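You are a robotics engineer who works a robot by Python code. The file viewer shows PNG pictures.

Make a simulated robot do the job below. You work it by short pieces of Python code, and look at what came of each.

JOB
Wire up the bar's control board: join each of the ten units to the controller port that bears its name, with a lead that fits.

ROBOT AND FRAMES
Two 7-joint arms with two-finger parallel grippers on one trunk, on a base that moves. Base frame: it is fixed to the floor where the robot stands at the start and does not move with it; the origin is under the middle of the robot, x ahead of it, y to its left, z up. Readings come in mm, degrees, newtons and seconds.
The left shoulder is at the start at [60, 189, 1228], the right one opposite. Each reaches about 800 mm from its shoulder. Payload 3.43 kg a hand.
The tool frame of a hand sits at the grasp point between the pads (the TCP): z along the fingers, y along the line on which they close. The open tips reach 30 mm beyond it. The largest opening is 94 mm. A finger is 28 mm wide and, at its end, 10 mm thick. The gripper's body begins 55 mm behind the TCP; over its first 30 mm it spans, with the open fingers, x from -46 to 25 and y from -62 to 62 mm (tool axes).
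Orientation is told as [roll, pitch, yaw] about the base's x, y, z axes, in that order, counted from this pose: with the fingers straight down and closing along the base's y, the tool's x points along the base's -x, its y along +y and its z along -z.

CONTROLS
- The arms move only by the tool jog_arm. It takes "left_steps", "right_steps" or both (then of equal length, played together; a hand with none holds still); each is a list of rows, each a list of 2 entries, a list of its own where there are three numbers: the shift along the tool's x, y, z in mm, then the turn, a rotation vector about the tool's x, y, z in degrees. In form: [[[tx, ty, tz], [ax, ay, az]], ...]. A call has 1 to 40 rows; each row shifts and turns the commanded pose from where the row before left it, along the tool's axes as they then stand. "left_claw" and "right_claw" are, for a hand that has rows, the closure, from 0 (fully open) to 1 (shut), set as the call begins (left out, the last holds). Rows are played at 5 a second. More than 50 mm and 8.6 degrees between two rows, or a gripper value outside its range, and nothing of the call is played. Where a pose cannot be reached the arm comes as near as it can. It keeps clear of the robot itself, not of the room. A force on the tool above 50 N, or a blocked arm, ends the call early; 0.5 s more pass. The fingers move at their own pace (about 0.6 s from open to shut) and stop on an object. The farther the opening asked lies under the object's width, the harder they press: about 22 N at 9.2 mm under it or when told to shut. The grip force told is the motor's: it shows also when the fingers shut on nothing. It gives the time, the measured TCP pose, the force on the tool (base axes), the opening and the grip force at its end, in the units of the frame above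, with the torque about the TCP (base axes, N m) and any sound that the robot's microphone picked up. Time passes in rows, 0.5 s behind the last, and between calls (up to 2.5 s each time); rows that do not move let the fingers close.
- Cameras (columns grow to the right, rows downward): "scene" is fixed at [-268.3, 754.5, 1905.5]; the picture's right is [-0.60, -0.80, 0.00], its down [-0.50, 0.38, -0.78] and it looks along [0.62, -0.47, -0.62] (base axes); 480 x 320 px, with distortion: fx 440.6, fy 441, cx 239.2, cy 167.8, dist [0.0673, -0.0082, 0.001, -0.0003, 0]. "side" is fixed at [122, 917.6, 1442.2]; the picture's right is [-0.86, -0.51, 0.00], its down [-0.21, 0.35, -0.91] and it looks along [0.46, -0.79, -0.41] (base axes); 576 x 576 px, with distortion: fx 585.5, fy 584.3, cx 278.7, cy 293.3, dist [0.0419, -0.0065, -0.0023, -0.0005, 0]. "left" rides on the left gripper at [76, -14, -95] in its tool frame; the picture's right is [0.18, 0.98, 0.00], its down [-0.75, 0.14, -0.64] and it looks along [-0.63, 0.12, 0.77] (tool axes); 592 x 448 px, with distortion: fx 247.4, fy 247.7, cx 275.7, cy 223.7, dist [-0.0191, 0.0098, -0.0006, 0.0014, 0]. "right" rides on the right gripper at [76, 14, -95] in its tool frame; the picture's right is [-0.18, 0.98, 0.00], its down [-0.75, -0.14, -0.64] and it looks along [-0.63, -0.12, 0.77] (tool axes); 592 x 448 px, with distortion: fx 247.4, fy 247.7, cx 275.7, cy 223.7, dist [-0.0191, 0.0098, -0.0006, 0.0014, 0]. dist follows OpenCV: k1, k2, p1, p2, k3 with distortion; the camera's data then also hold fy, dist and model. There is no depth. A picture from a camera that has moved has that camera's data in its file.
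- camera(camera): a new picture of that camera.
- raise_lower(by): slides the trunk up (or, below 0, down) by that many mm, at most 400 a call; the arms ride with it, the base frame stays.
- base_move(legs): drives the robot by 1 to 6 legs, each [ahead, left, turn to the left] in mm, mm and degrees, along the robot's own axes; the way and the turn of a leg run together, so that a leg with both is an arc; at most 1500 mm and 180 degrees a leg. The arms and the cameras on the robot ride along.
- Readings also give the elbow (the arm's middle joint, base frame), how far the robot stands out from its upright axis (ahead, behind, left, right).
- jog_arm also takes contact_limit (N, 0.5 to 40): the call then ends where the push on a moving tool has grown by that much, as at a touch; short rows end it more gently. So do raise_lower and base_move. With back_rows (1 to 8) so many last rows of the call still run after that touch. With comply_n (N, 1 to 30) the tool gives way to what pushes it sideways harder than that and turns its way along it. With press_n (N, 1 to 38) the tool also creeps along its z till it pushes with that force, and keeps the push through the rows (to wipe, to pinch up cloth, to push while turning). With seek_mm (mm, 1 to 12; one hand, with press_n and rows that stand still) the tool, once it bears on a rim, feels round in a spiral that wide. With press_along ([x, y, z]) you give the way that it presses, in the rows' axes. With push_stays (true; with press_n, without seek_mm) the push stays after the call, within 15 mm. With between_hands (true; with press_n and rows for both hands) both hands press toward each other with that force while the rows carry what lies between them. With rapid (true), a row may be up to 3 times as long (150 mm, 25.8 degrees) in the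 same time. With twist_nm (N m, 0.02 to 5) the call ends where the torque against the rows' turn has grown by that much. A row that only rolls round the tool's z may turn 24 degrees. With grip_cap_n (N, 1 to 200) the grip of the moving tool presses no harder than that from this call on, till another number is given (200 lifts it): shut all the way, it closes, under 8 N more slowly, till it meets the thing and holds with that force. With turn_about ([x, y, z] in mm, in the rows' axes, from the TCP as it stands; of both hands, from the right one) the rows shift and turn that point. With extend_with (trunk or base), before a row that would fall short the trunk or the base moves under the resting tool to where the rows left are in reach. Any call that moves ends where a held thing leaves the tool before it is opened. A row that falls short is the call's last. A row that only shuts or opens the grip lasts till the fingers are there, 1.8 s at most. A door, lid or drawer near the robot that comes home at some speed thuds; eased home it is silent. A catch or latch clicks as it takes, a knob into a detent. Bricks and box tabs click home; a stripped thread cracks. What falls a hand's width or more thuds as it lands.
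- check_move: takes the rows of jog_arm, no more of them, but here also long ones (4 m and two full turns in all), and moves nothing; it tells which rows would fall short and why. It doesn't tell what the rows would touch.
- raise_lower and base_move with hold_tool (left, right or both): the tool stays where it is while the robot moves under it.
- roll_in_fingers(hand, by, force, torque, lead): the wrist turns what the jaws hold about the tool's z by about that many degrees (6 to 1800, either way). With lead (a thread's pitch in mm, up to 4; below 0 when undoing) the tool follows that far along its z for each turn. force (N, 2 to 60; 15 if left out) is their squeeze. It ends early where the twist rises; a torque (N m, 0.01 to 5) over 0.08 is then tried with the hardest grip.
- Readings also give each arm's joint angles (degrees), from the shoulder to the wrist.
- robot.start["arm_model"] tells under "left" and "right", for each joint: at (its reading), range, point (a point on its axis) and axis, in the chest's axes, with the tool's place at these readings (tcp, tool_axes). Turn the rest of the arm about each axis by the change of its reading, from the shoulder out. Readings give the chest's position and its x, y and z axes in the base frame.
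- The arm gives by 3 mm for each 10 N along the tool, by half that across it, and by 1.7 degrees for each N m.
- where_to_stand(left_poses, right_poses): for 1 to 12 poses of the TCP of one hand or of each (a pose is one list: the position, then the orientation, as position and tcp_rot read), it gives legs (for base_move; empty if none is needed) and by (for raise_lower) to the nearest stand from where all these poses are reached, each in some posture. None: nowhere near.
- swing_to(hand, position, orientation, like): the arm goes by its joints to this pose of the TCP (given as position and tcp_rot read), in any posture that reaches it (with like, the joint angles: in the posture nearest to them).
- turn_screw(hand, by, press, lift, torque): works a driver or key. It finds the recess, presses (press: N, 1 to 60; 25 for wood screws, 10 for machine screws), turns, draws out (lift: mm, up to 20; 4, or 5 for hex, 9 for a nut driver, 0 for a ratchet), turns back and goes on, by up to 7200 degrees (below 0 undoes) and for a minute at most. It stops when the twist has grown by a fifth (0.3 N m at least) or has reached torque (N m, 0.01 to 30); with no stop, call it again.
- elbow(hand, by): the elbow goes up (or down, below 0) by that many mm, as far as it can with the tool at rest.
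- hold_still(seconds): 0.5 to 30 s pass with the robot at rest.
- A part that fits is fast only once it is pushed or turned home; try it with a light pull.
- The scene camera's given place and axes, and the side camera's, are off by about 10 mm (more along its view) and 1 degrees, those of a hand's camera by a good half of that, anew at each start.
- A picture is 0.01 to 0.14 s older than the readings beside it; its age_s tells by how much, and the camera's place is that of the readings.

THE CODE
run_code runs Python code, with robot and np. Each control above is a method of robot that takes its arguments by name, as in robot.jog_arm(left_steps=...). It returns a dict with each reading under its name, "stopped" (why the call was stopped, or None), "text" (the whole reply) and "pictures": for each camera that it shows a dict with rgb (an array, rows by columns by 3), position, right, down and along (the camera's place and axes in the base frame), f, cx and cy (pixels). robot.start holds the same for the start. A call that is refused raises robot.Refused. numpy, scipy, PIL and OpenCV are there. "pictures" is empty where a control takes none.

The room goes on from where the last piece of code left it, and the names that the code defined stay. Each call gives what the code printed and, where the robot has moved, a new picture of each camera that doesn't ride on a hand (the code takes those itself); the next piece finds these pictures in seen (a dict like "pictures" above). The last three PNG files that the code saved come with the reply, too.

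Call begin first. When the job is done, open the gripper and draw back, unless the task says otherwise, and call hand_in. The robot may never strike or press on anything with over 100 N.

Request:
begin()

```text
The code runs in /workdir/runs/start0.
t: 0.0
left_position: [515.5, 206.6, 1053.2]
left_tcp_rot: [0.0, 0.1, 0.0]
left_force: [-0.2, 0.3, 0.5]
left_torque: [-0.02, 0.01, 0.01]
left_width: 93.9
left_grasp_force: 0.0
left_joint angles: [2.2, 37.7, 11.9, 86.4, 0.0, 44.0, -2.2]
left_elbow: [301.6, 196.7, 1431.1]
right_position: [317.8, -146.5, 1064.5]
right_tcp_rot: [0.0, 0.1, 0.0]
right_force: [-0.9, 0.3, 0.3]
right_torque: [0.01, 0.0, -0.02]
right_width: 94.1
right_grasp_force: 0.0
right_joint angles: [-9.5, -2.6, 36.9, 119.9, 0.0, 25.8, 9.5]
right_elbow: [167.9, -172.0, 1497.8]
trunk travel left (down, up): [-800.0, 190.0]
robot x, y, heading: [-0.3, -0.8, -0.5]
stands out: [561.0, 230.0, 268.0, 264.0]
chest position: [1.6, -0.8, 1226.7]
chest axes: [[1.0, 0.0, -0.0016], [0.0, 1.0, -0.0002], [0.0016, 0.0002, 1.0]]
at 0 s; pictures: scene, side
```

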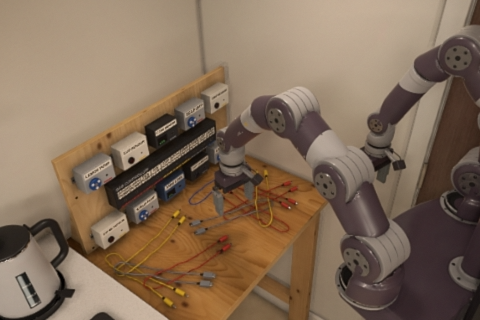

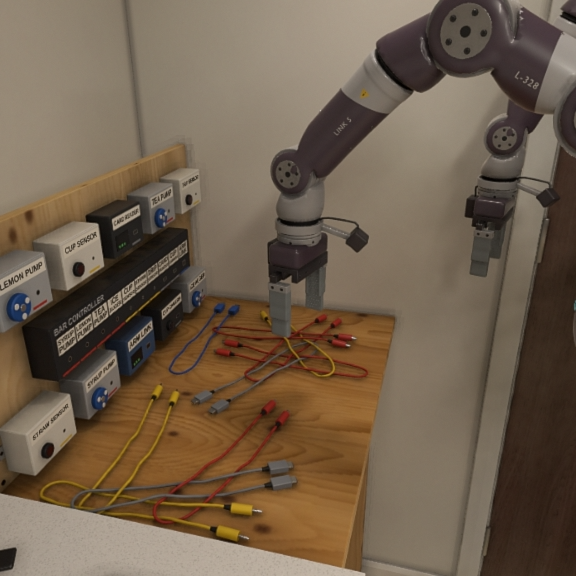

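```python
from PIL import Image
import json
print(robot.start.keys())
print(robot.start['text'])
print(json.dumps(robot.start['arm_model'],default=lambda o: np.array(o).tolist()))
for c in ['left','right']:
    r=robot.camera(camera=c)
    p=r['pictures'][c]
    print({k:v for k,v in p.items() if k!='rgb'})
    Image.fromarray(p['rgb']).resize((1184,896),Image.LANCZOS).save(c+'.png')
p=robot.start['pictures']['side']
Image.fromarray(p['rgb']).resize((1152,1152),Image.LANCZOS).save('side.png')
```

```text
dict_keys(['stopped', 'text', 't', 'left_position', 'left_tcp_rot', 'left_force', 'left_torque', 'left_width', 'left_grasp_force', 'left_joint angles', 'left_elbow', 'right_position', 'right_tcp_rot', 'right_force', 'right_torque', 'right_width', 'right_grasp_force', 'right_joint angles', 'right_elbow', 'trunk travel left (down, up)', 'robot x, y, heading', 'stands out', 'chest position', 'chest axes', 'pictures', 'arm_model'])
t: 0.0
left_position: [515.5, 206.6, 1053.2]
left_tcp_rot: [0.0, 0.1, 0.0]
left_force: [-0.2, 0.3, 0.5]
left_torque: [-0.02, 0.01, 0.01]
left_width: 93.9
left_grasp_force: 0.0
left_joint angles: [2.2, 37.7, 11.9, 86.4, 0.0, 44.0, -2.2]
left_elbow: [301.6, 196.7, 1431.1]
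right_position: [317.8, -146.5, 1064.5]
right_tcp_rot: [0.0, 0.1, 0.0]
right_force: [-0.9, 0.3, 0.3]
right_torque: [0.01, 0.0, -0.02]
right_width: 94.1
right_grasp_force: 0.0
right_joint angles: [-9.5, -2.6, 36.9, 119.9, 0.0, 25.8, 9.5]
right_elbow: [167.9, -172.0, 1497.8]
trunk travel left (down, up): [-800.0, 190.0]
robot x, y, heading: [-0.3, -0.8, -0.5]
stands out: [561.0, 230.0, 268.0, 264.0]
chest position: [1.6, -0.8, 1226.7]
chest axes: [[1.0, 0.0, -0.0016], [0.0, 1.0, -0.0002], [0.0016, 0.0002, 1.0]]
{"left": {"at": [2.17, 37.7, 11.87, 86.36, 0.0, 44.04, -2.17], "range": [[-129.0, 129.0], [-18.0, 155.0], [-26.0, 95.0], [2.0, 147.0], [-164.0, 164.0], [-115.0, 55.0], [-172.0, 172.0]], "point": [[58.2, 188.6, -99.5], [58.1, 188.6, 0.5], [154.9, 192.3, 126.3], [298.0, 197.7, 203.1], [383.1, 200.9, 165.1], [511.2, 205.8, 33.2], [511.3, 205.8, -36.8]], "axis": [[-0.0016, -0.0002, 1.0], [-0.0378, 0.9993, 0.0001], [-0.0378, 0.9993, 0.0001], [-0.0378, 0.9993, 0.0001], [-0.6961, -0.0264, 0.7175], [-0.0378, 0.9993, 0.0001], [-0.002, -0.0002, 1.0]], "slides": [false, false, false, false, false, false, false], "tcp": [511.6, 205.8, -171.8], "tool_axes": [[-1.0, 0.0001, -0.002], [0.0001, 1.0, 0.0002], [0.002, 0.0002, -1.0]]}, "right": {"at": [-9.47, -2.6, 36.91, 119.86, -0.02, 25.81, 9.49], "range": [[-129.0, 129.0], [-18.0, 155.0], [-26.0, 95.0], [2.0, 147.0], [-164.0, 164.0], [-115.0, 55.0], [-172.0, 172.0]], "point": [[58.2, -189.0, -99.5], [58.1, -189.0, 0.5], [50.7, -190.2, 159.0], [167.1, -170.8, 270.8], [235.2, -159.5, 208.2], [314.5, -146.2, 42.7], [314.6, -146.2, -27.3]], "axis": [[0.0016, 0.0002, -1.0], [-0.1646, 0.9864, -0.0001], [-0.1646, 0.9864, -0.0001], [-0.1646, 0.9864, -0.0001], [0.4312, 0.0719, -0.8994], [-0.1649, 0.9863, -0.0002], [0.002, 0.0001, -1.0]], "slides":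 [false, false, false, false, false, false, false], "tcp": [314.9, -146.2, -162.3], "tool_axes": [[-1.0, 0.0, -0.002], [0.0, 1.0, 0.0001], [0.002, 0.0001, -1.0]]}}
{'position': array([ 439.2,  193.6, 1147.8]), 'right': array([-1.842e-01,  9.829e-01,  2.000e-04]), 'down': array([0.7539, 0.1412, 0.6416]), 'along': array([ 0.6306,  0.1183, -0.767 ]), 'f': 247.4, 'cx': 275.7, 'cy': 223.7, 'fy': 247.7, 'dist': array([-0.0191,  0.0098, -0.0006,  0.0014,  0.    ]), 'model': 'radial', 'age_s': 0.022}
{'position': array([ 242.4, -132.1, 1158.7]), 'right': array([0.1852, 0.9827, 0.0017]), 'down': array([ 0.7533, -0.143 ,  0.6419]), 'along': array([ 0.6311, -0.1176, -0.7668]), 'f': 247.4, 'cx': 275.7, 'cy': 223.7, 'fy': 247.7, 'dist': array([-0.0191,  0.0098, -0.0006,  0.0014,  0.    ]), 'model': 'radial', 'age_s': 0.034}
at 0 s; pictures: left.png, right.png, side.png
```

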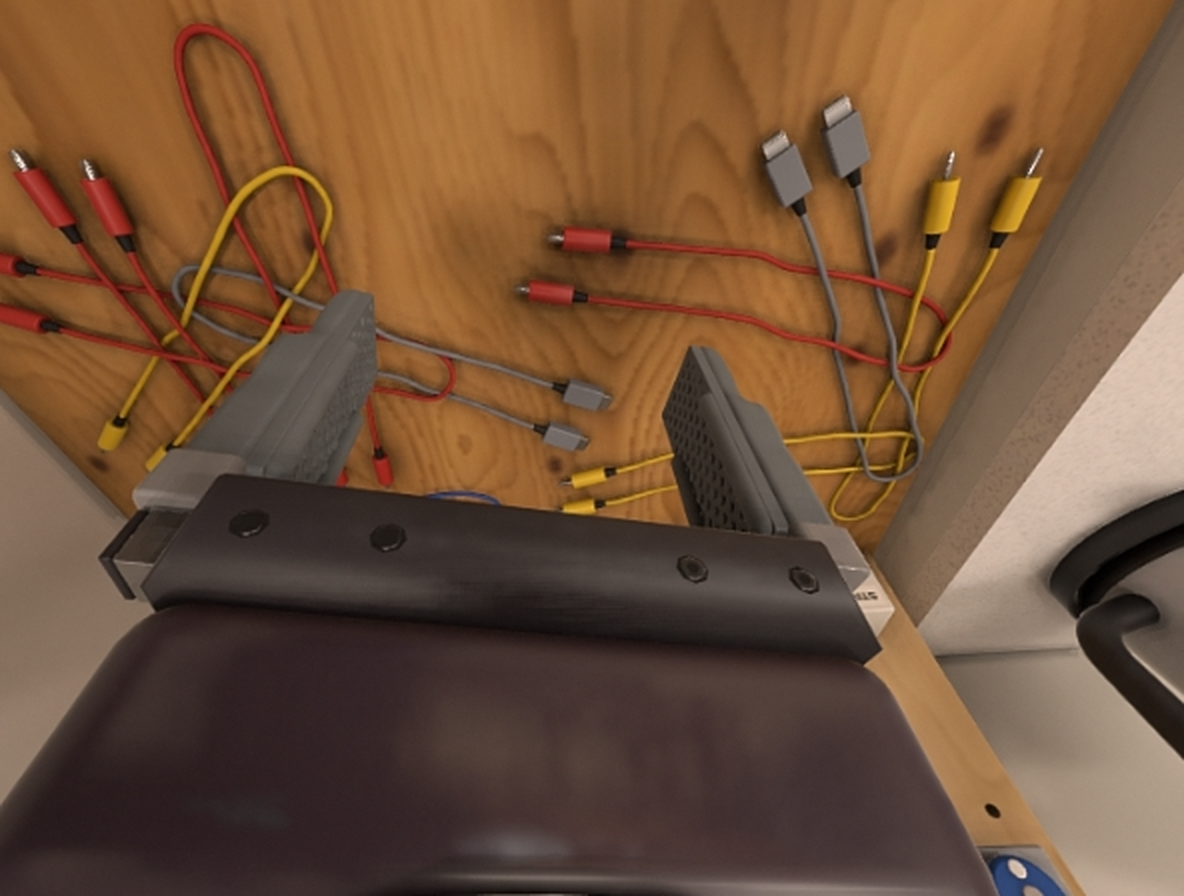

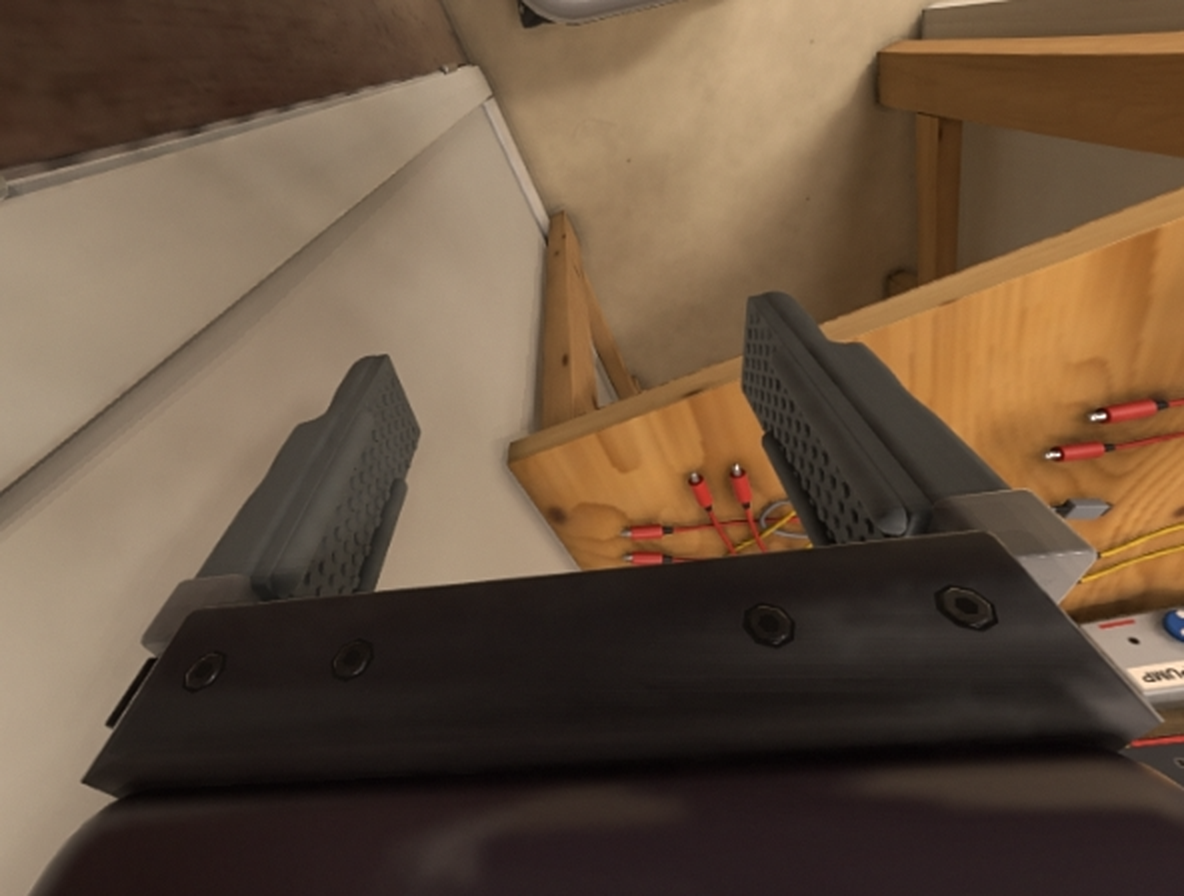

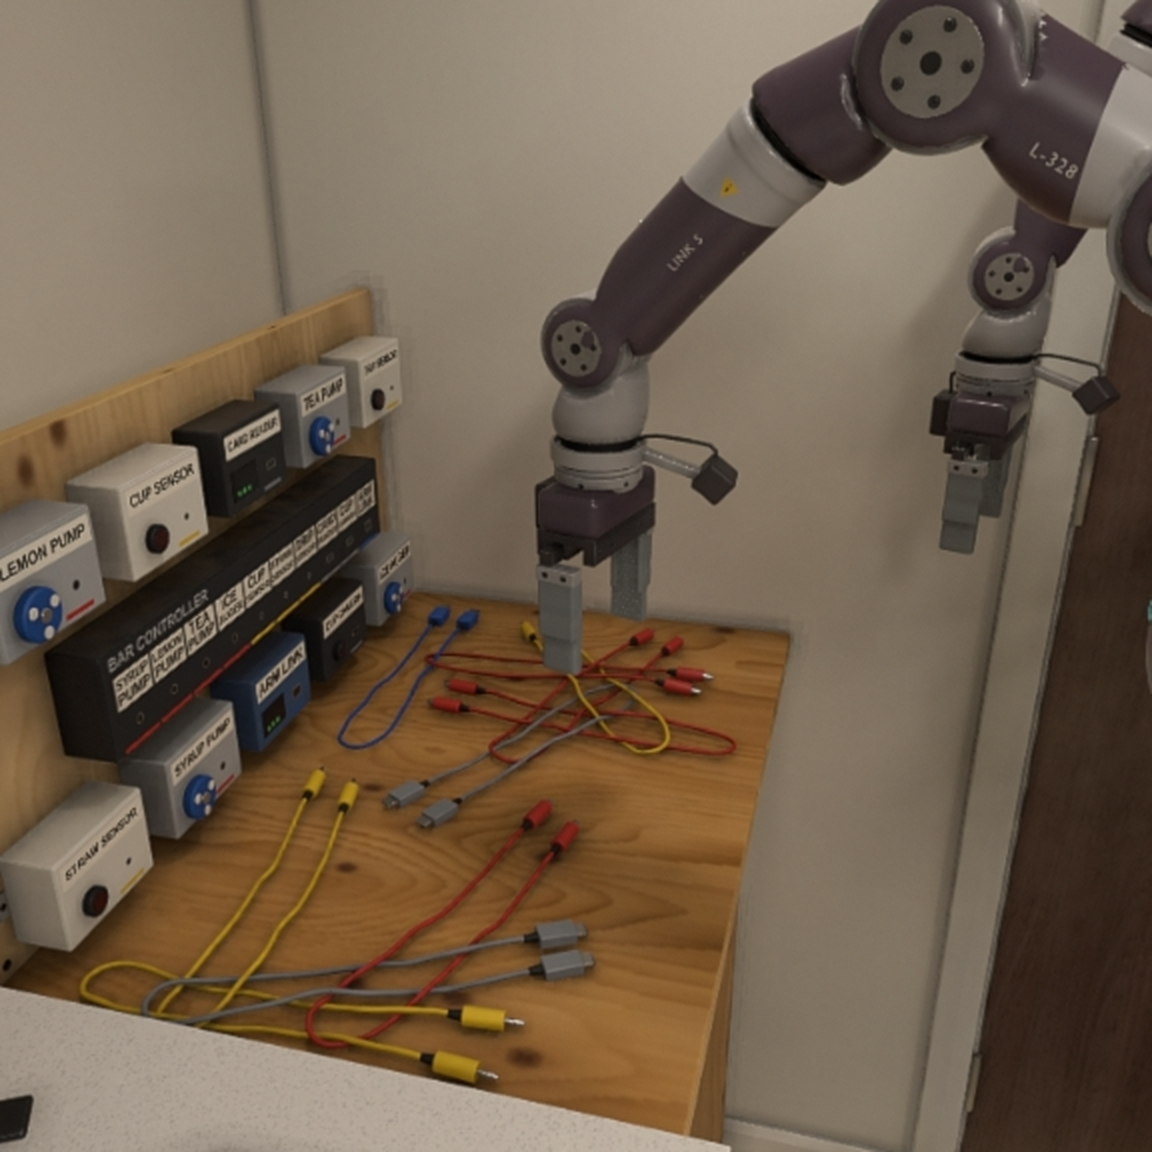

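```python
import cv2, os, time
from scipy.spatial.transform import Rotation as Rot
from scipy.optimize import least_squares
np.set_printoptions(precision=2,suppress=True,linewidth=160)
R0=np.diag([-1.,1,-1])
def rpy2R(rpy): return Rot.from_euler('xyz',rpy,degrees=True).as_matrix()@R0
def R2rpy(R): return Rot.from_matrix(R@R0.T).as_euler('xyz',degrees=True)
def K_of(p): return np.array([[p['f'],0,p['cx']],[0,p.get('fy',p['f']),p['cy']],[0,0,1.]])
def Rc_of(p):
    M=np.array([p['right'],p['down'],p['along']],float).T
    U,_,Vt=np.linalg.svd(M); return U@Vt
def ray(p,uv):
    n=cv2.undistortPoints(np.array(uv,float).reshape(-1,1,2),K_of(p),np.array(p['dist'],float)).reshape(-1,2)
    d=np.c_[n,np.ones(len(n))]@Rc_of(p).T
    d/=np.linalg.norm(d,axis=1)[:,None]
    return np.array(p['position'],float),(d[0] if np.ndim(uv)==1 else d)
def proj(p,X):
    X=np.array(X,float); Xc=(X.reshape(-1,3)-p['position'])@Rc_of(p)
    uv,_=cv2.projectPoints(Xc,np.zeros(3),np.zeros(3),K_of(p),np.array(p['dist'],float))
    uv=uv.reshape(-1,2); return uv[0] if X.ndim==1 else uv
def tri(obs):
    A=np.zeros((3,3));b=np.zeros(3)
    for p,uv in obs:
        o,d=ray(p,uv);M=np.eye(3)-np.outer(d,d);A+=M;b+=M@o
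    X=np.linalg.solve(A,b)
    return X,[float(np.round(np.linalg.norm(proj(p,X)-uv),1)) for p,uv in obs]
def onplane(p,uv,P0,n):
    o,d=ray(p,uv); t=((np.array(P0)-o)@n)/(d@n)
    return o+d*(t if np.ndim(t)==0 else t[:,None])
def onz(p,uv,z): return onplane(p,uv,[0,0,z],np.array([0,0,1.]))
def cam(c): return robot.camera(camera=c)['pictures'][c]
S0=robot.start['pictures']['side'];C0=robot.start['pictures']['scene'];L0=cam('left');Rr0=cam('right')
print(tri([(S0,(395,316)),(Rr0,(254,229))]))
print('red tip',tri([(S0,(272,402)),(L0,(281,119))]))
print('grey',tri([(S0,(280,468)),(L0,(393,87))]))
print('yel',tri([(S0,(242,510)),(L0,(471,103)),]))
print('red r',tri([(S0,(345,338)),(L0,(23,99)),(Rr0,(350,247))]))
Image.fromarray(C0['rgb']).resize((1440,960),Image.LANCZOS).save('scene.png')
```

```text
(array([ 489.14, -212.6 ,  868.11]), [1.2, 1.6])
red tip (array([532.38, 218.78, 878.4 ]), [8.2, 13.5])
grey (array([470.47, 326.04, 853.62]), [1.0, 1.6])
yel (array([471.49, 421.29, 851.29]), [0.6, 0.8])
red r (array([549.79, -62.84, 867.59]), [3.1, 9.9, 2.5])
at 0 s; pictures: scene.png
```

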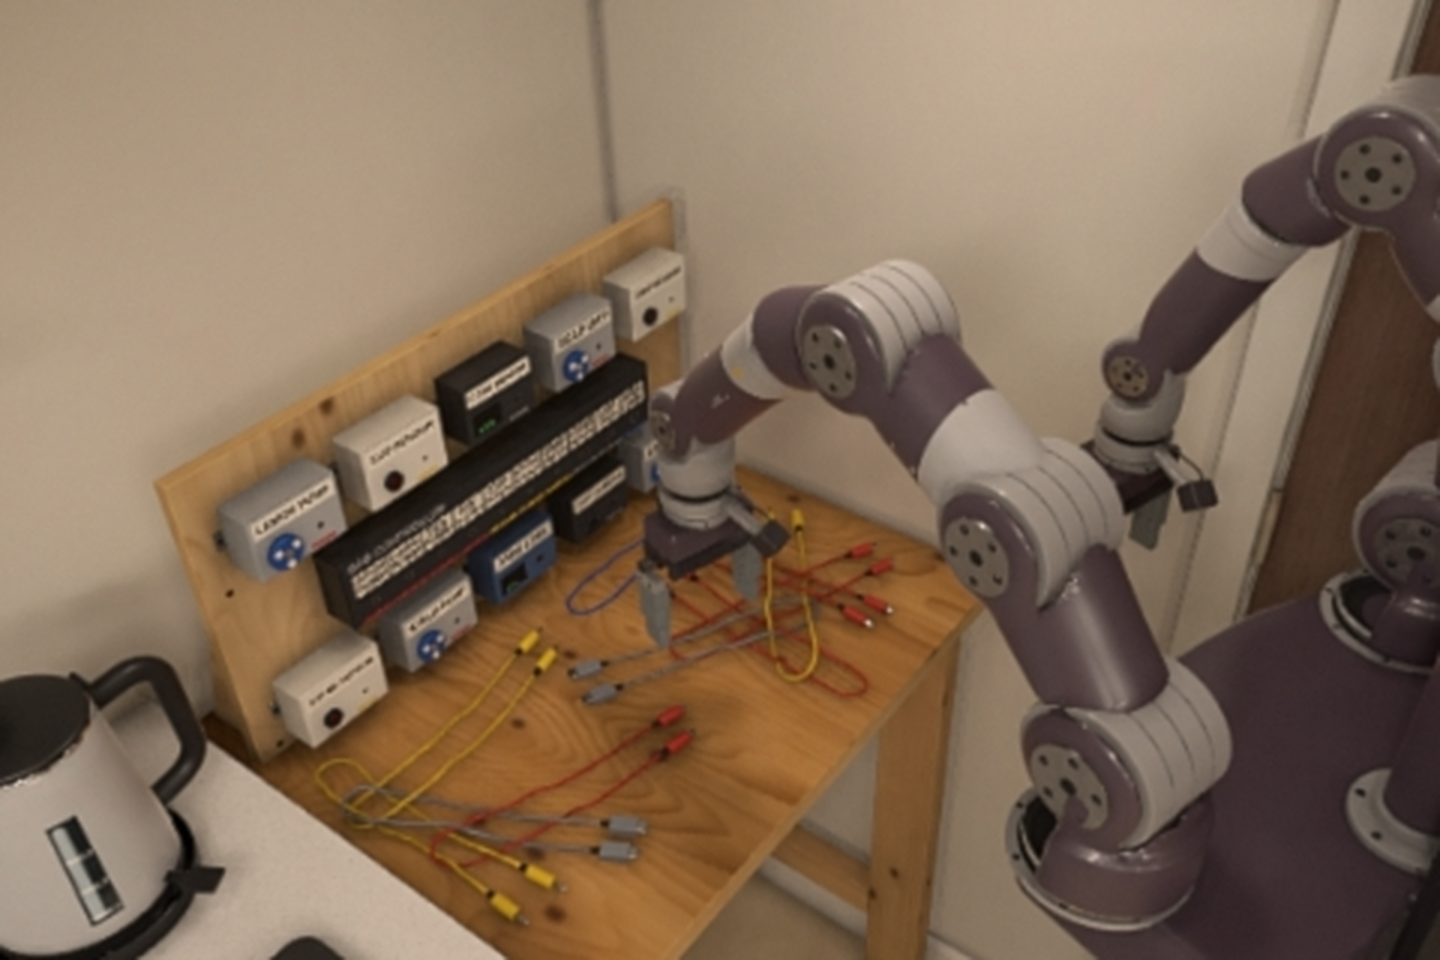

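```python
for nm,uv in [('corner',(395,316)),('edge',(345,565)),('edge2',(370,440)),('back right',(205,297)),('board bl',(5,492))]:
    print(nm,onz(S0,uv,848))
for nm,uv in [('corner',(328,202)),('edge',(226,319)),('board bl',(87,254)),('left back',(68,238))]:
    print('scene',nm,onz(C0,uv,848))
print('board top right',tri([(S0,(184,145)),(C0,(223,67))]))
print('lemon disc',tri([(S0,(20,306)),(C0,(95.5,183.7))]))
print('cup sens',tri([(S0,(78.5,269)),(C0,(131.5,160.3))]))
print('tea disc',tri([(S0,(161.5,217.5)),(C0,(192.3,121.6))]))
print('tap sens',tri([(S0,(189,199.5)),(C0,(216.7,105.3))]))
print('straw sens',tri([(S0,(47.5,450.5)),(C0,(111,239.3))]))
print('syrup',tri([(S0,(100,398.5)),(C0,(144,215))]))
print('counter edge', tri([(S0,(0,494)),(C0,(100,272))]))
```

```text
corner [ 505.1  -255.83  848.  ]
edge [316.63 429.05 848.  ]
edge2 [382.05 190.81 848.  ]
back right [ 944.23 -119.57  848.  ]
board bl [780.75 556.79 848.  ]
scene corner [ 447.37 -176.41  848.  ]
scene edge [292.39 374.39 848.  ]
scene board bl [731.74 582.29 848.  ]
scene left back [831.   604.22 848.  ]
board top right (array([ 921.26,  -64.06, 1217.53]), [5.7, 3.3])
lemon disc (array([ 698.32,  522.  , 1134.55]), [12.9, 5.5])
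cup sens (array([ 740.83,  396.02, 1129.93]), [10.8, 5.1])
tea disc (array([ 811.52,  142.32, 1128.74]), [7.9, 4.2])
tap sens (array([ 847.8 ,   18.94, 1128.88]), [6.8, 3.9])
straw sens (array([708.94, 516.03, 907.98]), [12.8, 5.7])
syrup (array([746.18, 386.84, 903.5 ]), [11.0, 5.3])
counter edge (array([628.53, 607.71, 930.5 ]), [42.2, 17.1])
at 0 s; pictures: none, as the robot has not moved
```

```python
ST={'r':robot.start}
def upd(r):
    ST['r']=r; return r
def state():
    return upd(robot.hold_still(seconds=0.5))
def pose(h,r=None):
    r=r or ST['r']; return np.array(r[h+'_position'],float),rpy2R(r[h+'_tcp_rot'])
def rows_between(p0,Ra,p1,Rb,mm=30,deg=6,n=None):
    rv=Rot.from_matrix(Ra.T@Rb).as_rotvec()
    if n is None: n=int(max(1,np.ceil(np.linalg.norm(p1-p0)/mm),np.ceil(np.degrees(np.linalg.norm(rv))/deg)))
    rows=[];R=Ra.copy();dR=Rot.from_rotvec(rv/n).as_matrix()
    for i in range(n):
        rows.append([(R.T@((p1-p0)/n)).tolist(),np.degrees(rv/n).tolist()]);R=R@dR
    return rows
def path_rows(h,wps,mm=30,deg=6):
    p,R=pose(h);rows=[]
    for q,Q in wps:
        q=p if q is None else np.array(q,float);Q=R if Q is None else Q
        rows+=rows_between(p,R,q,Q,mm,deg);p,R=q,Q
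    return rows,p,R
def brief(h,r=None):
    r=r or ST['r']
    print(h,'t',r['t'],'pos',r[h+'_position'],'rot',r[h+'_tcp_rot'],'F',r[h+'_force'],'w',r[h+'_width'],'g',r[h+'_grasp_force'],'q',r[h+'_joint angles'],'STOP:' if r['stopped'] else '',r['stopped'] or '')
def extra(r):
    keys=[k for k in r.keys()]
    out=[l for l in r['text'].split('\n') if not any(l.startswith(k+':') for k in robot.start.keys())]
    if out: print('   >>',' | '.join(out))
def go(h,wps,claw=None,mm=30,deg=6,quiet=False,**kw):
    rows,p,R=path_rows(h,wps,mm,deg)
    for i in range(0,len(rows),40):
        a={h+'_steps':rows[i:i+40]}
        if claw is not None: a[h+'_claw']=claw
        r=upd(robot.jog_arm(**a,**kw))
        if r['stopped']: break
    q,Q=pose(h);e=np.linalg.norm(q-p);ea=np.degrees(Rot.from_matrix(Q.T@R).magnitude())
    if not quiet or r['stopped'] or e>3 or ea>1.5:
        brief(h);print('   err %.1f mm %.1f deg'%(e,ea));extra(r)
    return r
def chk(h,wps):
    rows,p,R=path_rows(h,wps,200,30)
    return robot.check_move(**{h+'_steps':rows})['text']
PICS=[]
def shot(h,name=None,scale=2,rot=True):
    r=robot.camera(camera=h);p=r['pictures'][h]
    if h in('left','right'):
        p['tp'],p['tR']=pose(h)
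    p['name']=h;PICS.append(p);p['id']=len(PICS)-1
    if name: 
        im=Image.fromarray(p['rgb']);im=im.resize((im.width*scale,im.height*scale),Image.LANCZOS)
        if rot and h in('left','right'): im=im.rotate(180)
        im.save(name+'.png')
    return p
r=robot.camera(camera='left');print(r.keys(),r['text'])
print(chk('left',[([520,190,1130],rpy2R([0,-55,16]))]))
```

```text
dict_keys(['stopped', 'text', 'taken', 'pictures']) taken
every row is in reach
at 0 s; pictures: scene, side
```

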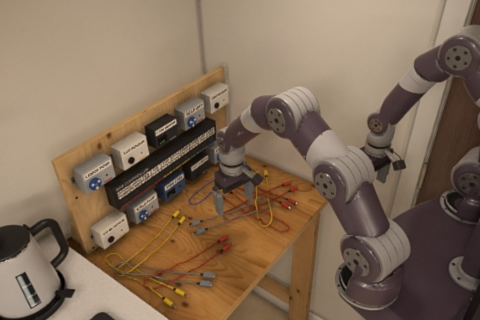

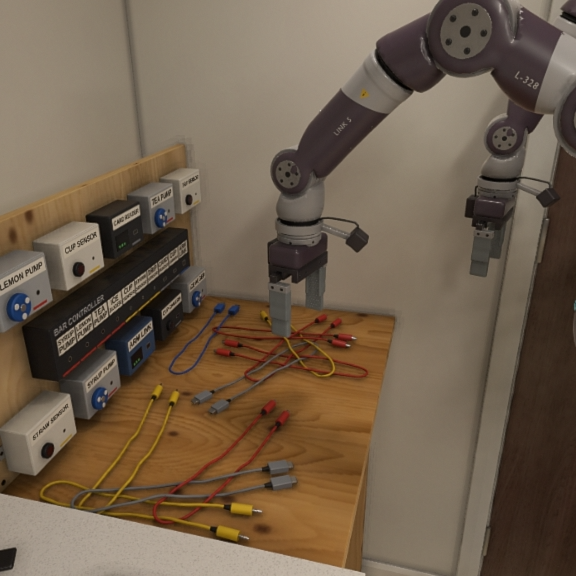

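```python
go('left',[([560,240,1120],rpy2R([0,-52,16]))])
p=shot('left','a',2)
print(p['position'],p['along'])
```

```text
left t 3.9 pos [558.4, 238.9, 1122.9] rot [0.1, -52.2, 15.9] F [-0.1, -0.6, -1.3] w 93.9 g 0.0 q [0.9, -7.5, 68.2, 77.3, -127.4, 14.9, 137.7]  
   err 3.5 mm 0.2 deg
   >> left joints allow a turn about the tool's z of: [340.0, -70.0]
[ 445.7  192.6 1119.8] [0.92 0.39 0.03]
at 4 s; pictures: scene, side, a.png
```

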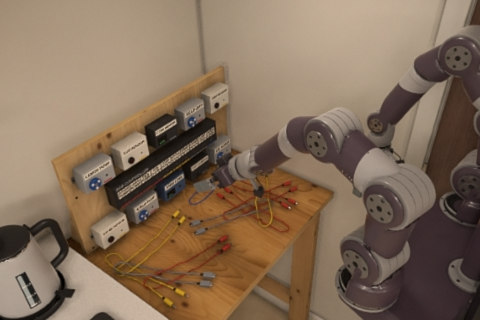

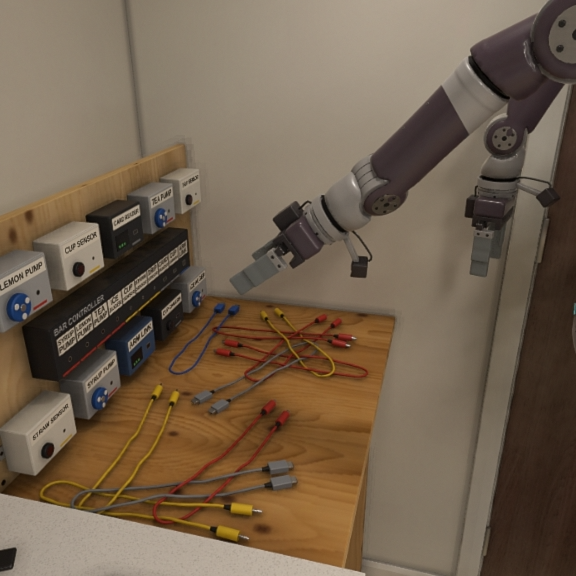

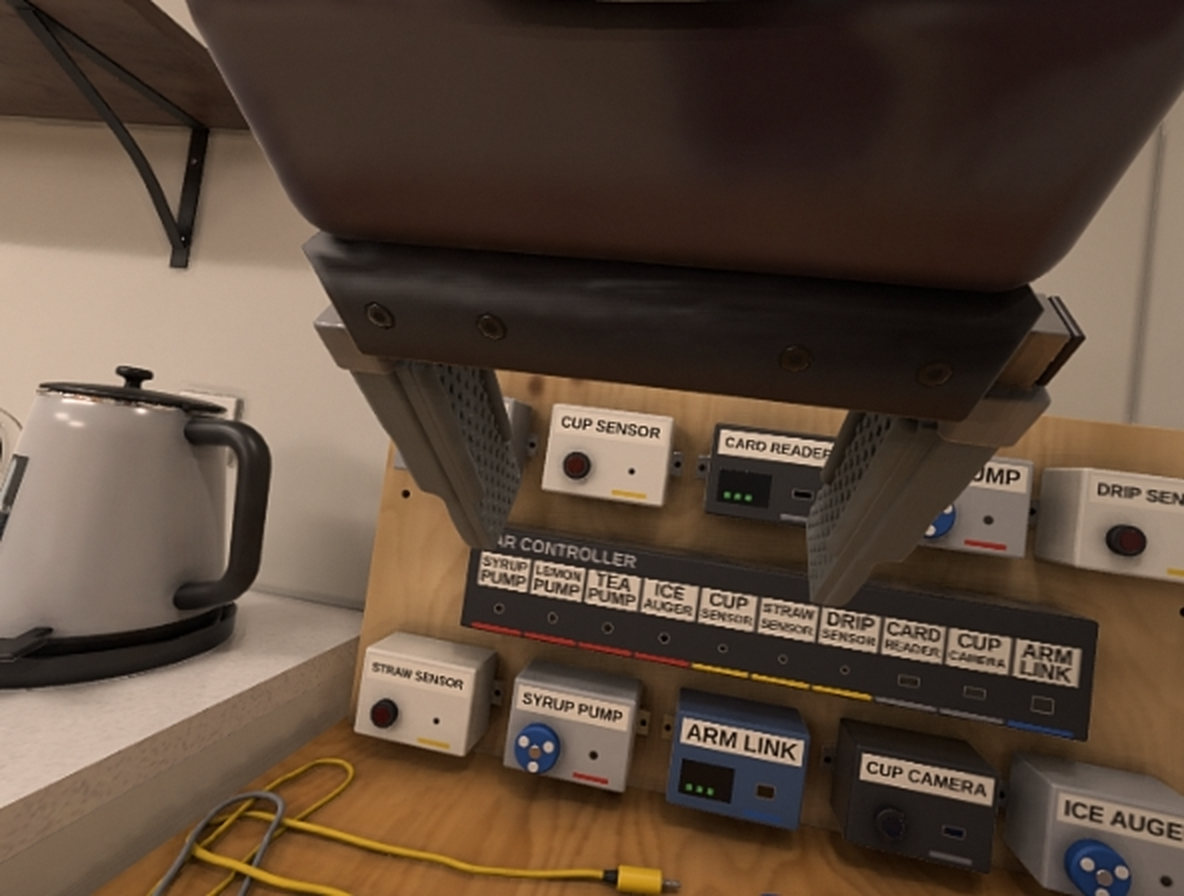

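```python
AM=robot.start['arm_model']
def fk(h,q):
    m=AM[h];R=np.eye(3);t=np.zeros(3);pts=[]
    for i in range(7):
        a=np.array(m['axis'][i],float);a/=np.linalg.norm(a);c=np.array(m['point'][i],float)
        pts.append(R@c+t)
        Ri=Rot.from_rotvec(a*np.radians(q[i]-m['at'][i])).as_matrix()
        t=R@(c-Ri@c)+t;R=R@Ri
    return R@np.array(m['tcp'])+t,R@np.array(m['tool_axes']).T,np.array(pts)
def chest(r=None):
    r=r or ST['r'];return np.array(r['chest position'],float),np.array(r['chest axes'],float).T
c,Rch=chest();p_,R_,pts=fk('left',ST['r']['left_joint angles']);print(c+Rch@p_,R2rpy(Rch@R_),c)
A1=PICS[-1]
go('left',[([600,80,1120],rpy2R([0,-45,10]))])
A2=shot('left','a',2)
go('left',[([570,380,1130],rpy2R([0,-45,16]))])
A3=shot('left','b',2)
```

```text
[ 555.77  238.38 1121.98] [ -0.04 -52.17  15.93] [   0.6    0.2 1220.1]
left t 6.0 pos [599.8, 79.9, 1117.8] rot [-0.2, -44.9, 10.4] F [-0.1, -0.2, -0.3] w 93.9 g 0.0 q [-18.7, 22.1, 32.0, 83.1, -85.9, 19.8, 107.0]  
   err 2.2 mm 0.3 deg
   >> left joints allow a turn about the tool's z of: [290.0, -110.0]
left t 8.7 pos [570.3, 382.5, 1132.4] rot [-0.2, -44.7, 15.6] F [-0.1, -1.7, 0.1] w 93.9 g 0.0 q [22.7, 10.0, 47.1, 76.5, -108.5, -5.5, 103.5]  
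   err 3.5 mm 0.6 deg
   >> left joints allow a turn about the tool's z of: [330.0, -140.0]
at 9 s; pictures: scene, side, a.png, b.png
```

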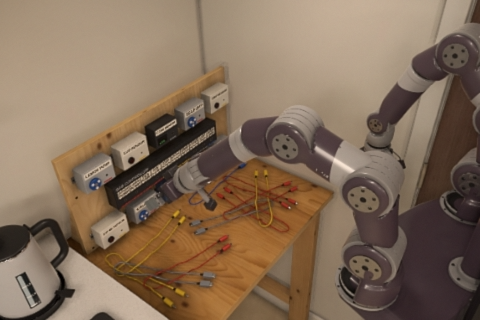

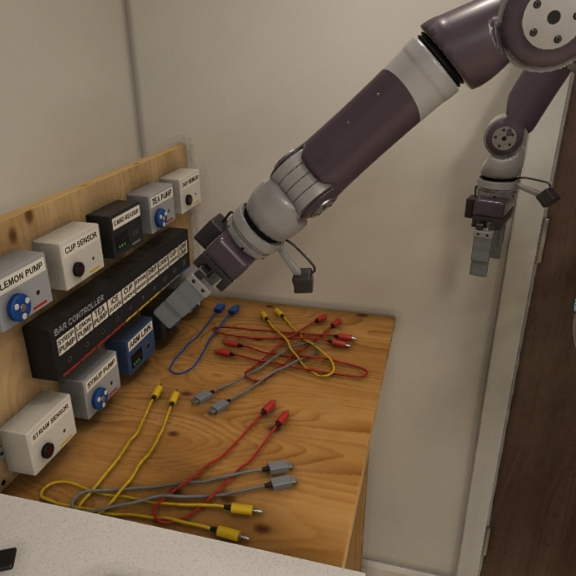

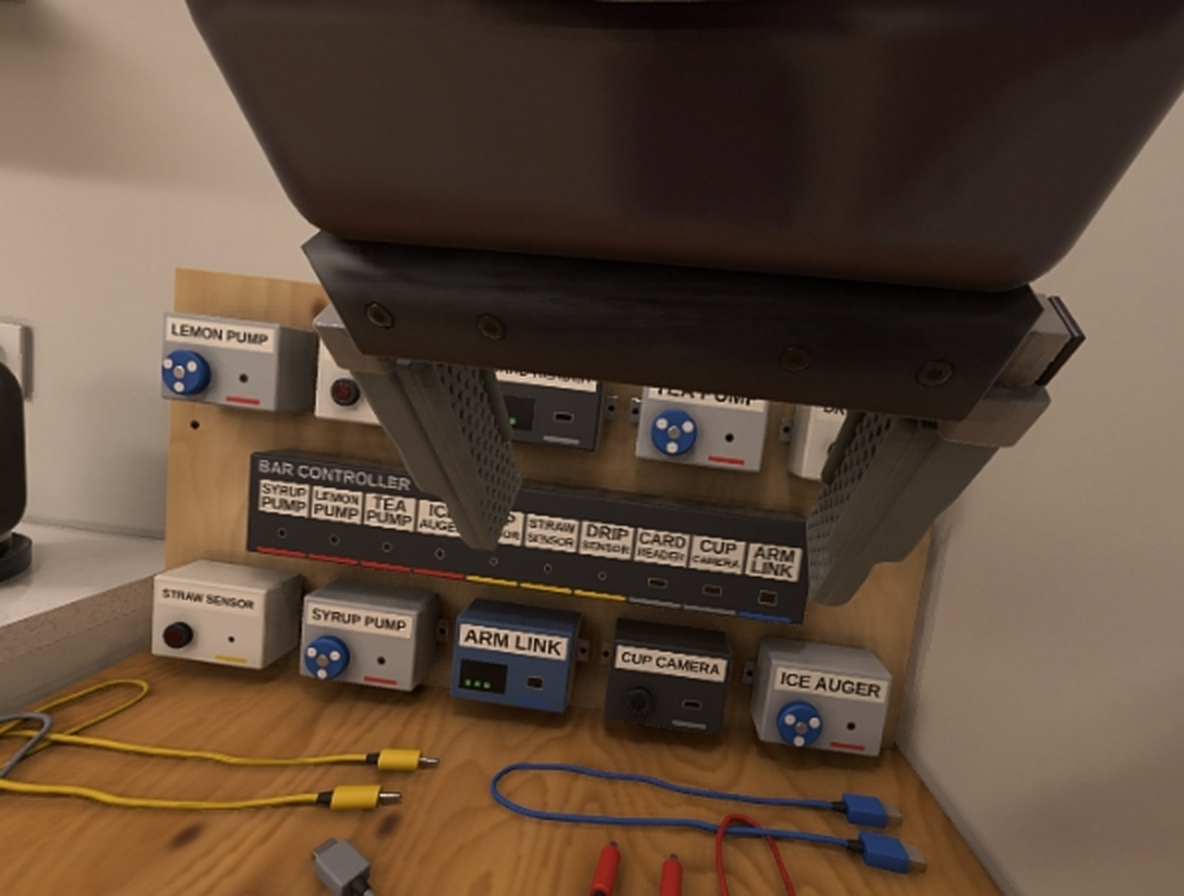

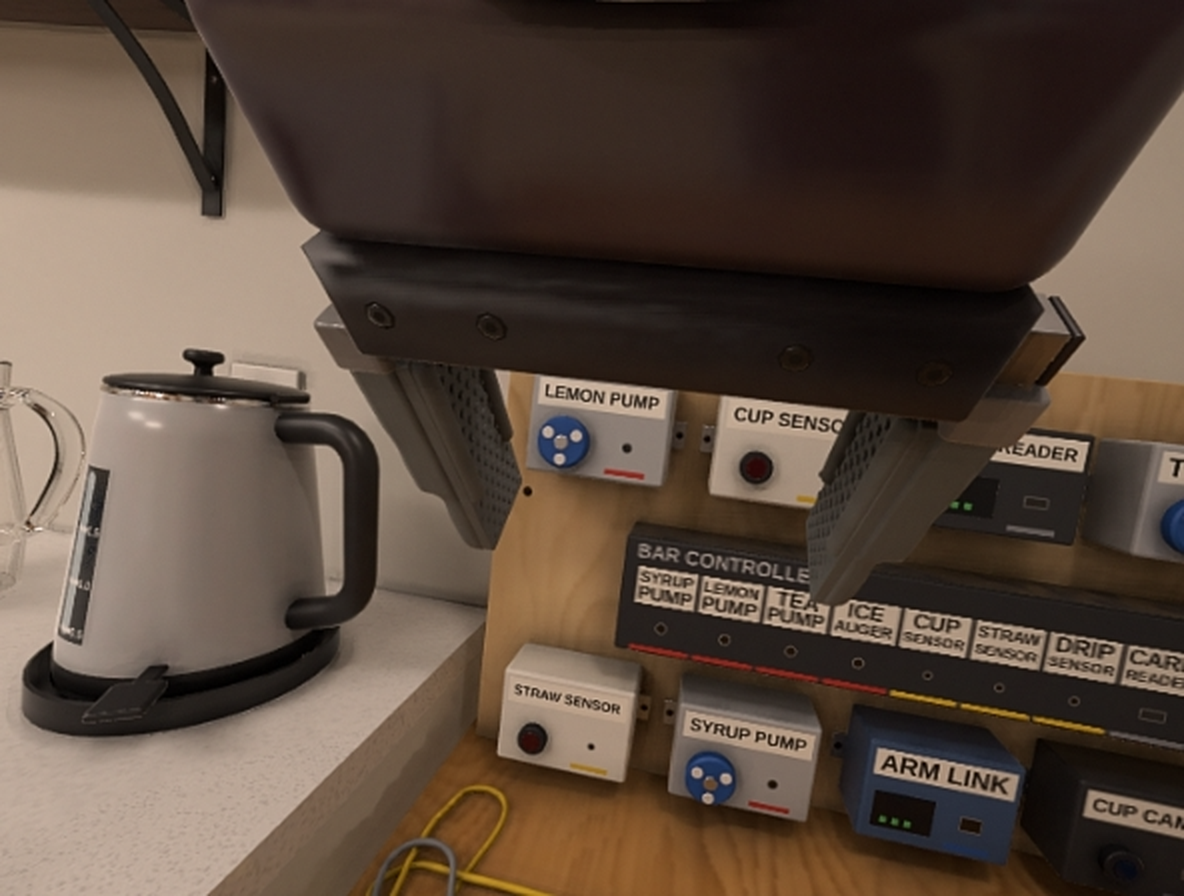

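```python
def D(x,y): return np.array([591.25-x/2,447.25-y/2])
obs={
'c0':[(A1,(499,608)),(A2,(282,533)),(A3,(661,628))],
'c1':[(A1,(552,617)),(A2,(334,540)),(A3,(724,639))],
'c2':[(A1,(607,628)),(A2,(387,547)),(A3,(790,651))],
'c3':[(A1,(664,638)),(A2,(440,554)),(A3,(857,663))],
'c4':[(A1,(723,648)),(A2,(493,561)),(A3,(927,675))],
'c5':[(A1,(783,659)),(A2,(547,568)),(A3,(999,688))],
'c6':[(A1,(845,670)),(A2,(602,575)),(A3,(1074,701))],
'c7':[(A1,(909,681)),(A2,(657,583)),(A3,(1152,716))],
'c8':[(A1,(974,693)),(A2,(712,590))],
'c9':[(A1,(1042,705)),(A2,(767,598))],
'b0':[(A1,(436,720)),(A2,(231,639)),(A3,(591,747))],
'b1':[(A1,(593,755)),(A2,(381,660)),(A3,(772,785))],
'b2':[(A1,(765,792)),(A2,(535,683)),(A3,(971,826))],
'b3':[(A1,(953,832)),(A2,(692,705))],
'b4':[(A1,(1166,881)),(A2,(851,726))],
't0':[(A2,(243,378)),(A3,(627,448))],
't2':[(A1,(802,494)),(A2,(563,417)),(A3,(1036,503))],
't3':[(A1,(988,520)),(A2,(729,437))],
}
SK={}
for k,o in obs.items():
    X,e=tri([(p,D(*uv)) for p,uv in o]);SK[k]=X;print(k,X,e)
P=np.array(list(SK.values()));m=P.mean(0);n=np.linalg.svd(P-m)[2][2];n*=np.sign(n[0]);print(m,n,(P-m)@n,np.degrees(np.arctan2(n[1],n[0])),np.degrees(np.arcsin(n[2])))
for i in range(3):
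    state();brief('left');print(ST['r']['chest position'],ST['r']['robot x, y, heading'])
```

```text
c0 [786.92 430.61 984.63] [1.1, 1.4, 0.4]
c1 [798.56 387.13 985.42] [1.2, 1.5, 0.3]
c2 [809.9  342.9  985.87] [0.9, 1.2, 0.4]
c3 [821.39 299.18 986.59] [0.9, 1.1, 0.3]
c4 [831.7  255.18 987.96] [0.9, 1.2, 0.4]
c5 [842.67 211.64 988.72] [0.7, 1.0, 0.4]
c6 [854.29 168.   989.52] [0.6, 0.9, 0.6]
c7 [865.84 124.49 989.88] [0.8, 1.1, 0.5]
c8 [876.79  81.46 990.26] [0.9, 0.7]
c9 [886.9   38.56 991.04] [1.2, 0.9]
b0 [776.04 467.54 884.74] [1.6, 1.0, 0.6]
b1 [809.56 338.92 886.96] [1.1, 0.7, 0.4]
b2 [843.1  210.47 889.12] [1.1, 1.0, 0.4]
b3 [878.12  83.11 890.08] [1.2, 0.9]
b4 [909.99 -43.66 893.34] [1.1, 0.7]
t0 [ 775.82  470.9  1108.52] [1.0, 1.1]
t2 [ 842.66  213.93 1112.94] [0.8, 1.4, 0.8]
t3 [ 875.45   86.49 1114.07] [0.8, 0.7]
[838.09 231.49 981.09] [0.97 0.25 0.  ] [ 0.45  0.8   0.67  0.82 -0.24 -0.55 -0.25  0.01 -0.2  -1.18 -0.88 -0.72 -0.5   1.44  0.47 -0.09  0.1  -0.15] 14.537029878375835 0.040022675799777856
left t 9.2 pos [570.4, 382.3, 1132.3] rot [-0.1, -44.8, 15.5] F [-0.3, 0.3, -0.2] w 93.9 g 0.0 q [22.6, 10.0, 47.3, 76.3, -108.5, -5.3, 103.5]  
[1.0, 0.3, 1226.5] [-0.3, -0.8, -0.5]
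left t 9.7 pos [570.4, 382.1, 1132.3] rot [-0.1, -44.8, 15.4] F [-0.7, 0.4, -0.2] w 93.9 g 0.1 q [22.6, 10.0, 47.3, 76.3, -108.5, -5.3, 103.5]  
[1.0, 0.2, 1226.5] [-0.3, -0.8, -0.5]
left t 10.2 pos [570.4, 382.1, 1132.3] rot [-0.1, -44.8, 15.4] F [0.9, -0.2, 0.4] w 93.9 g 0.0 q [22.6, 10.0, 47.3, 76.3, -108.5, -5.3, 103.5]  
[1.0, 0.2, 1226.5] [-0.3, -0.8, -0.5]
at 10 s; pictures: scene, side
```

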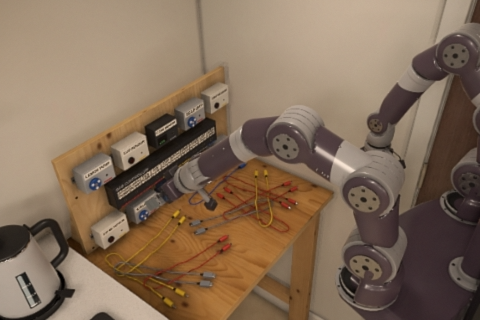

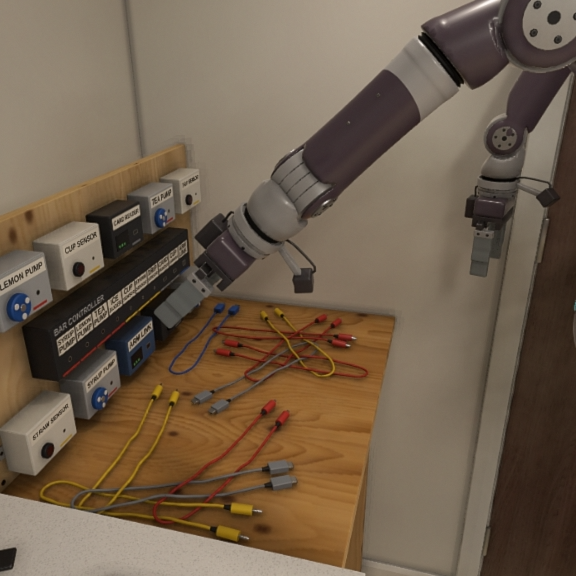

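```python
print(onz(Rr0,(265,10),100),onz(Rr0,(300,13),100),onz(Rr0,(350,2),100), onz(Rr0,(265,10),0))
print('leg foot',onz(Rr0,(278,108),0),'wall base',onz(Rr0,(270,112),0),onz(Rr0,(246,50),0))
r=upd(robot.swing_to(hand='left',position=[400,200,1120],orientation=[0,0,0],like=[2,10,30,110,0,30,0]));brief('left');extra(r)
go('right',[([330,-100,1100],rpy2R([0,25,0]))])
p=shot('right','a',2)
print(ST['r']['stands out'])
```

```text
[ 216.86 -161.8   100.  ] [245.55 -50.76 100.  ] [248.73 109.88 100.  ] [ 214.44 -164.6     0.  ]
leg foot [ 546.18 -177.4     0.  ] wall base [ 555.99 -215.31    0.  ] [ 315.49 -261.4     0.  ]
left t 12.6 pos [400.5, 199.9, 1120.5] rot [0.0, 0.1, -0.2] F [-0.1, -0.6, 0.5] w 93.9 g 0.0 q [1.9, 7.6, 23.6, 107.0, -0.1, 41.9, -2.0]  
right t 14.9 pos [328.0, -107.0, 1095.9] rot [0.1, 22.3, 0.1] F [-0.7, 0.7, -0.4] w 94.1 g 0.2 q [-13.2, 18.8, 18.3, 109.2, 6.1, 55.6, 8.7]  
   err 8.4 mm 2.7 deg
   >> right hand out of reach, approached as far as the arm can: row 5 (row 5: joint 6 at its end (1 is at the shoulder); short by 8.0 mm and 3.0 degrees) | right joints allow a turn about the tool's z of: [160.0, -180.0]
[457.0, 230.0, 263.0, 267.0]
at 15 s; pictures: scene, side, a.png
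```

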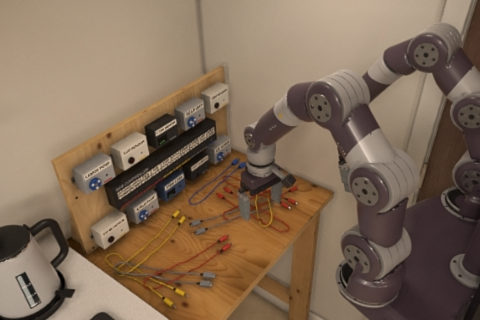

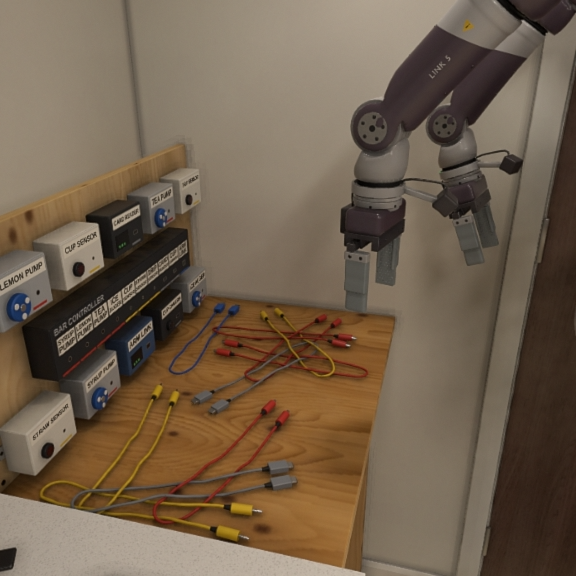

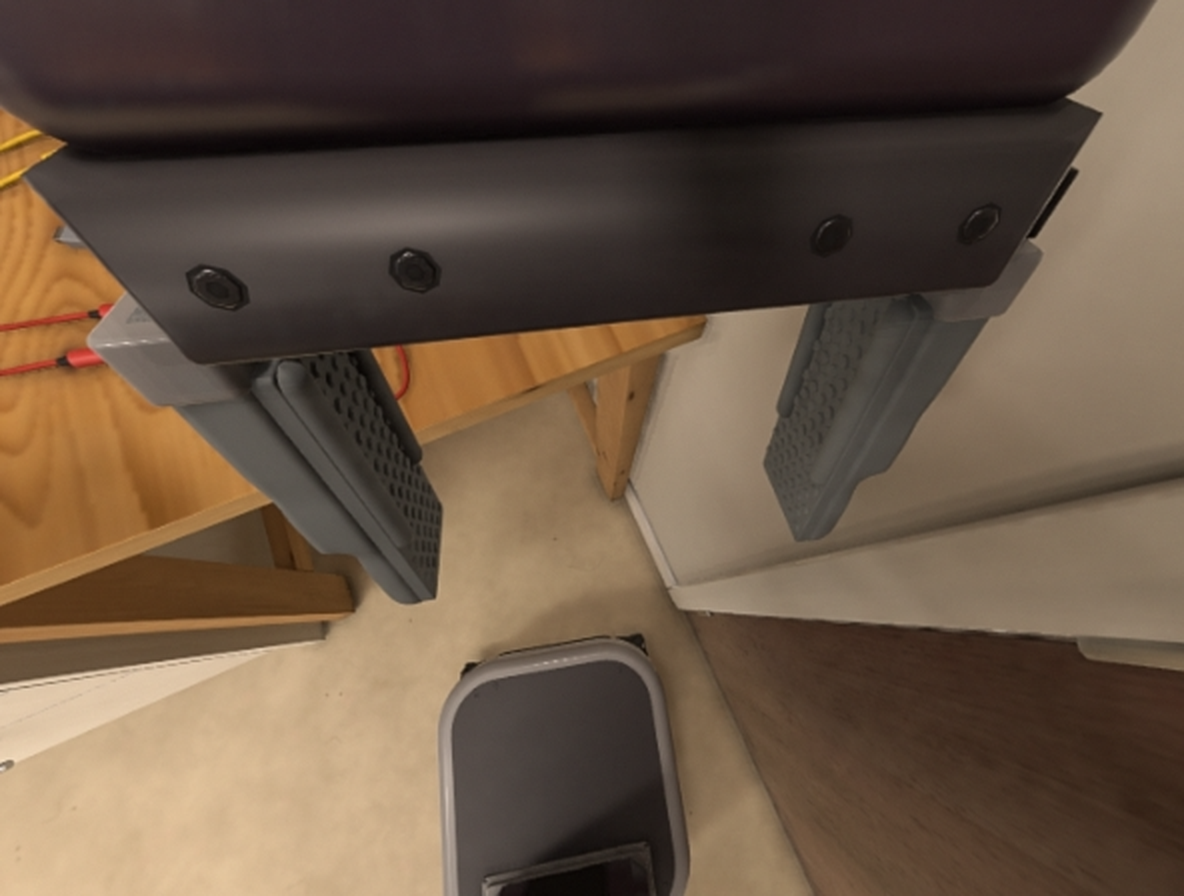

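```python
go('right',[([330,-120,1110],rpy2R([0,0,0]))])
r=upd(robot.base_move(legs=[[0,0,14.5],[130,20,0]]));print(r['text'])
```

```text
right t 16.1 pos [328.0, -121.2, 1111.5] rot [0.3, 0.0, 0.2] F [0.3, -0.6, -0.9] w 94.1 g 0.0 q [-13.9, 2.2, 21.9, 123.5, 0.6, 32.4, 13.3]  
   err 2.8 mm 0.4 deg
   >> right joints allow a turn about the tool's z of: [150.0, -180.0]
t: 18.7
left_position: [462.7, 348.7, 1118.9]
left_tcp_rot: [0.1, 0.2, 14.5]
left_force: [1.2, -0.7, -0.3]
left_torque: [-0.03, 0.01, 0.01]
left_width: 93.9
left_grasp_force: 0.0
left_joint angles: [2.0, 4.9, 30.5, 102.8, 0.0, 41.9, -2.1]
left_elbow: [261.0, 289.3, 1504.7]
right_position: [475.2, 19.0, 1110.1]
right_tcp_rot: [0.0, 0.4, 14.7]
right_force: [0.8, 0.6, 0.2]
right_torque: [-0.01, 0.0, 0.0]
right_width: 94.1
right_grasp_force: 0.0
right_joint angles: [-14.1, 2.3, 21.9, 123.4, 0.1, 32.5, 13.9]
right_elbow: [318.9, -64.0, 1526.3]
trunk travel left (down, up): [-809.0, 181.0]
robot x, y, heading: [124.2, 55.6, 14.6]
stands out: [449.0, 242.0, 263.0, 268.0]
chest position: [126.5, 52.7, 1236.4]
chest axes: [[0.9677, 0.2521, -0.0025], [-0.2521, 0.9677, -0.0005], [0.0023, 0.0011, 1.0]]
at 19 s; pictures: scene, side
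```

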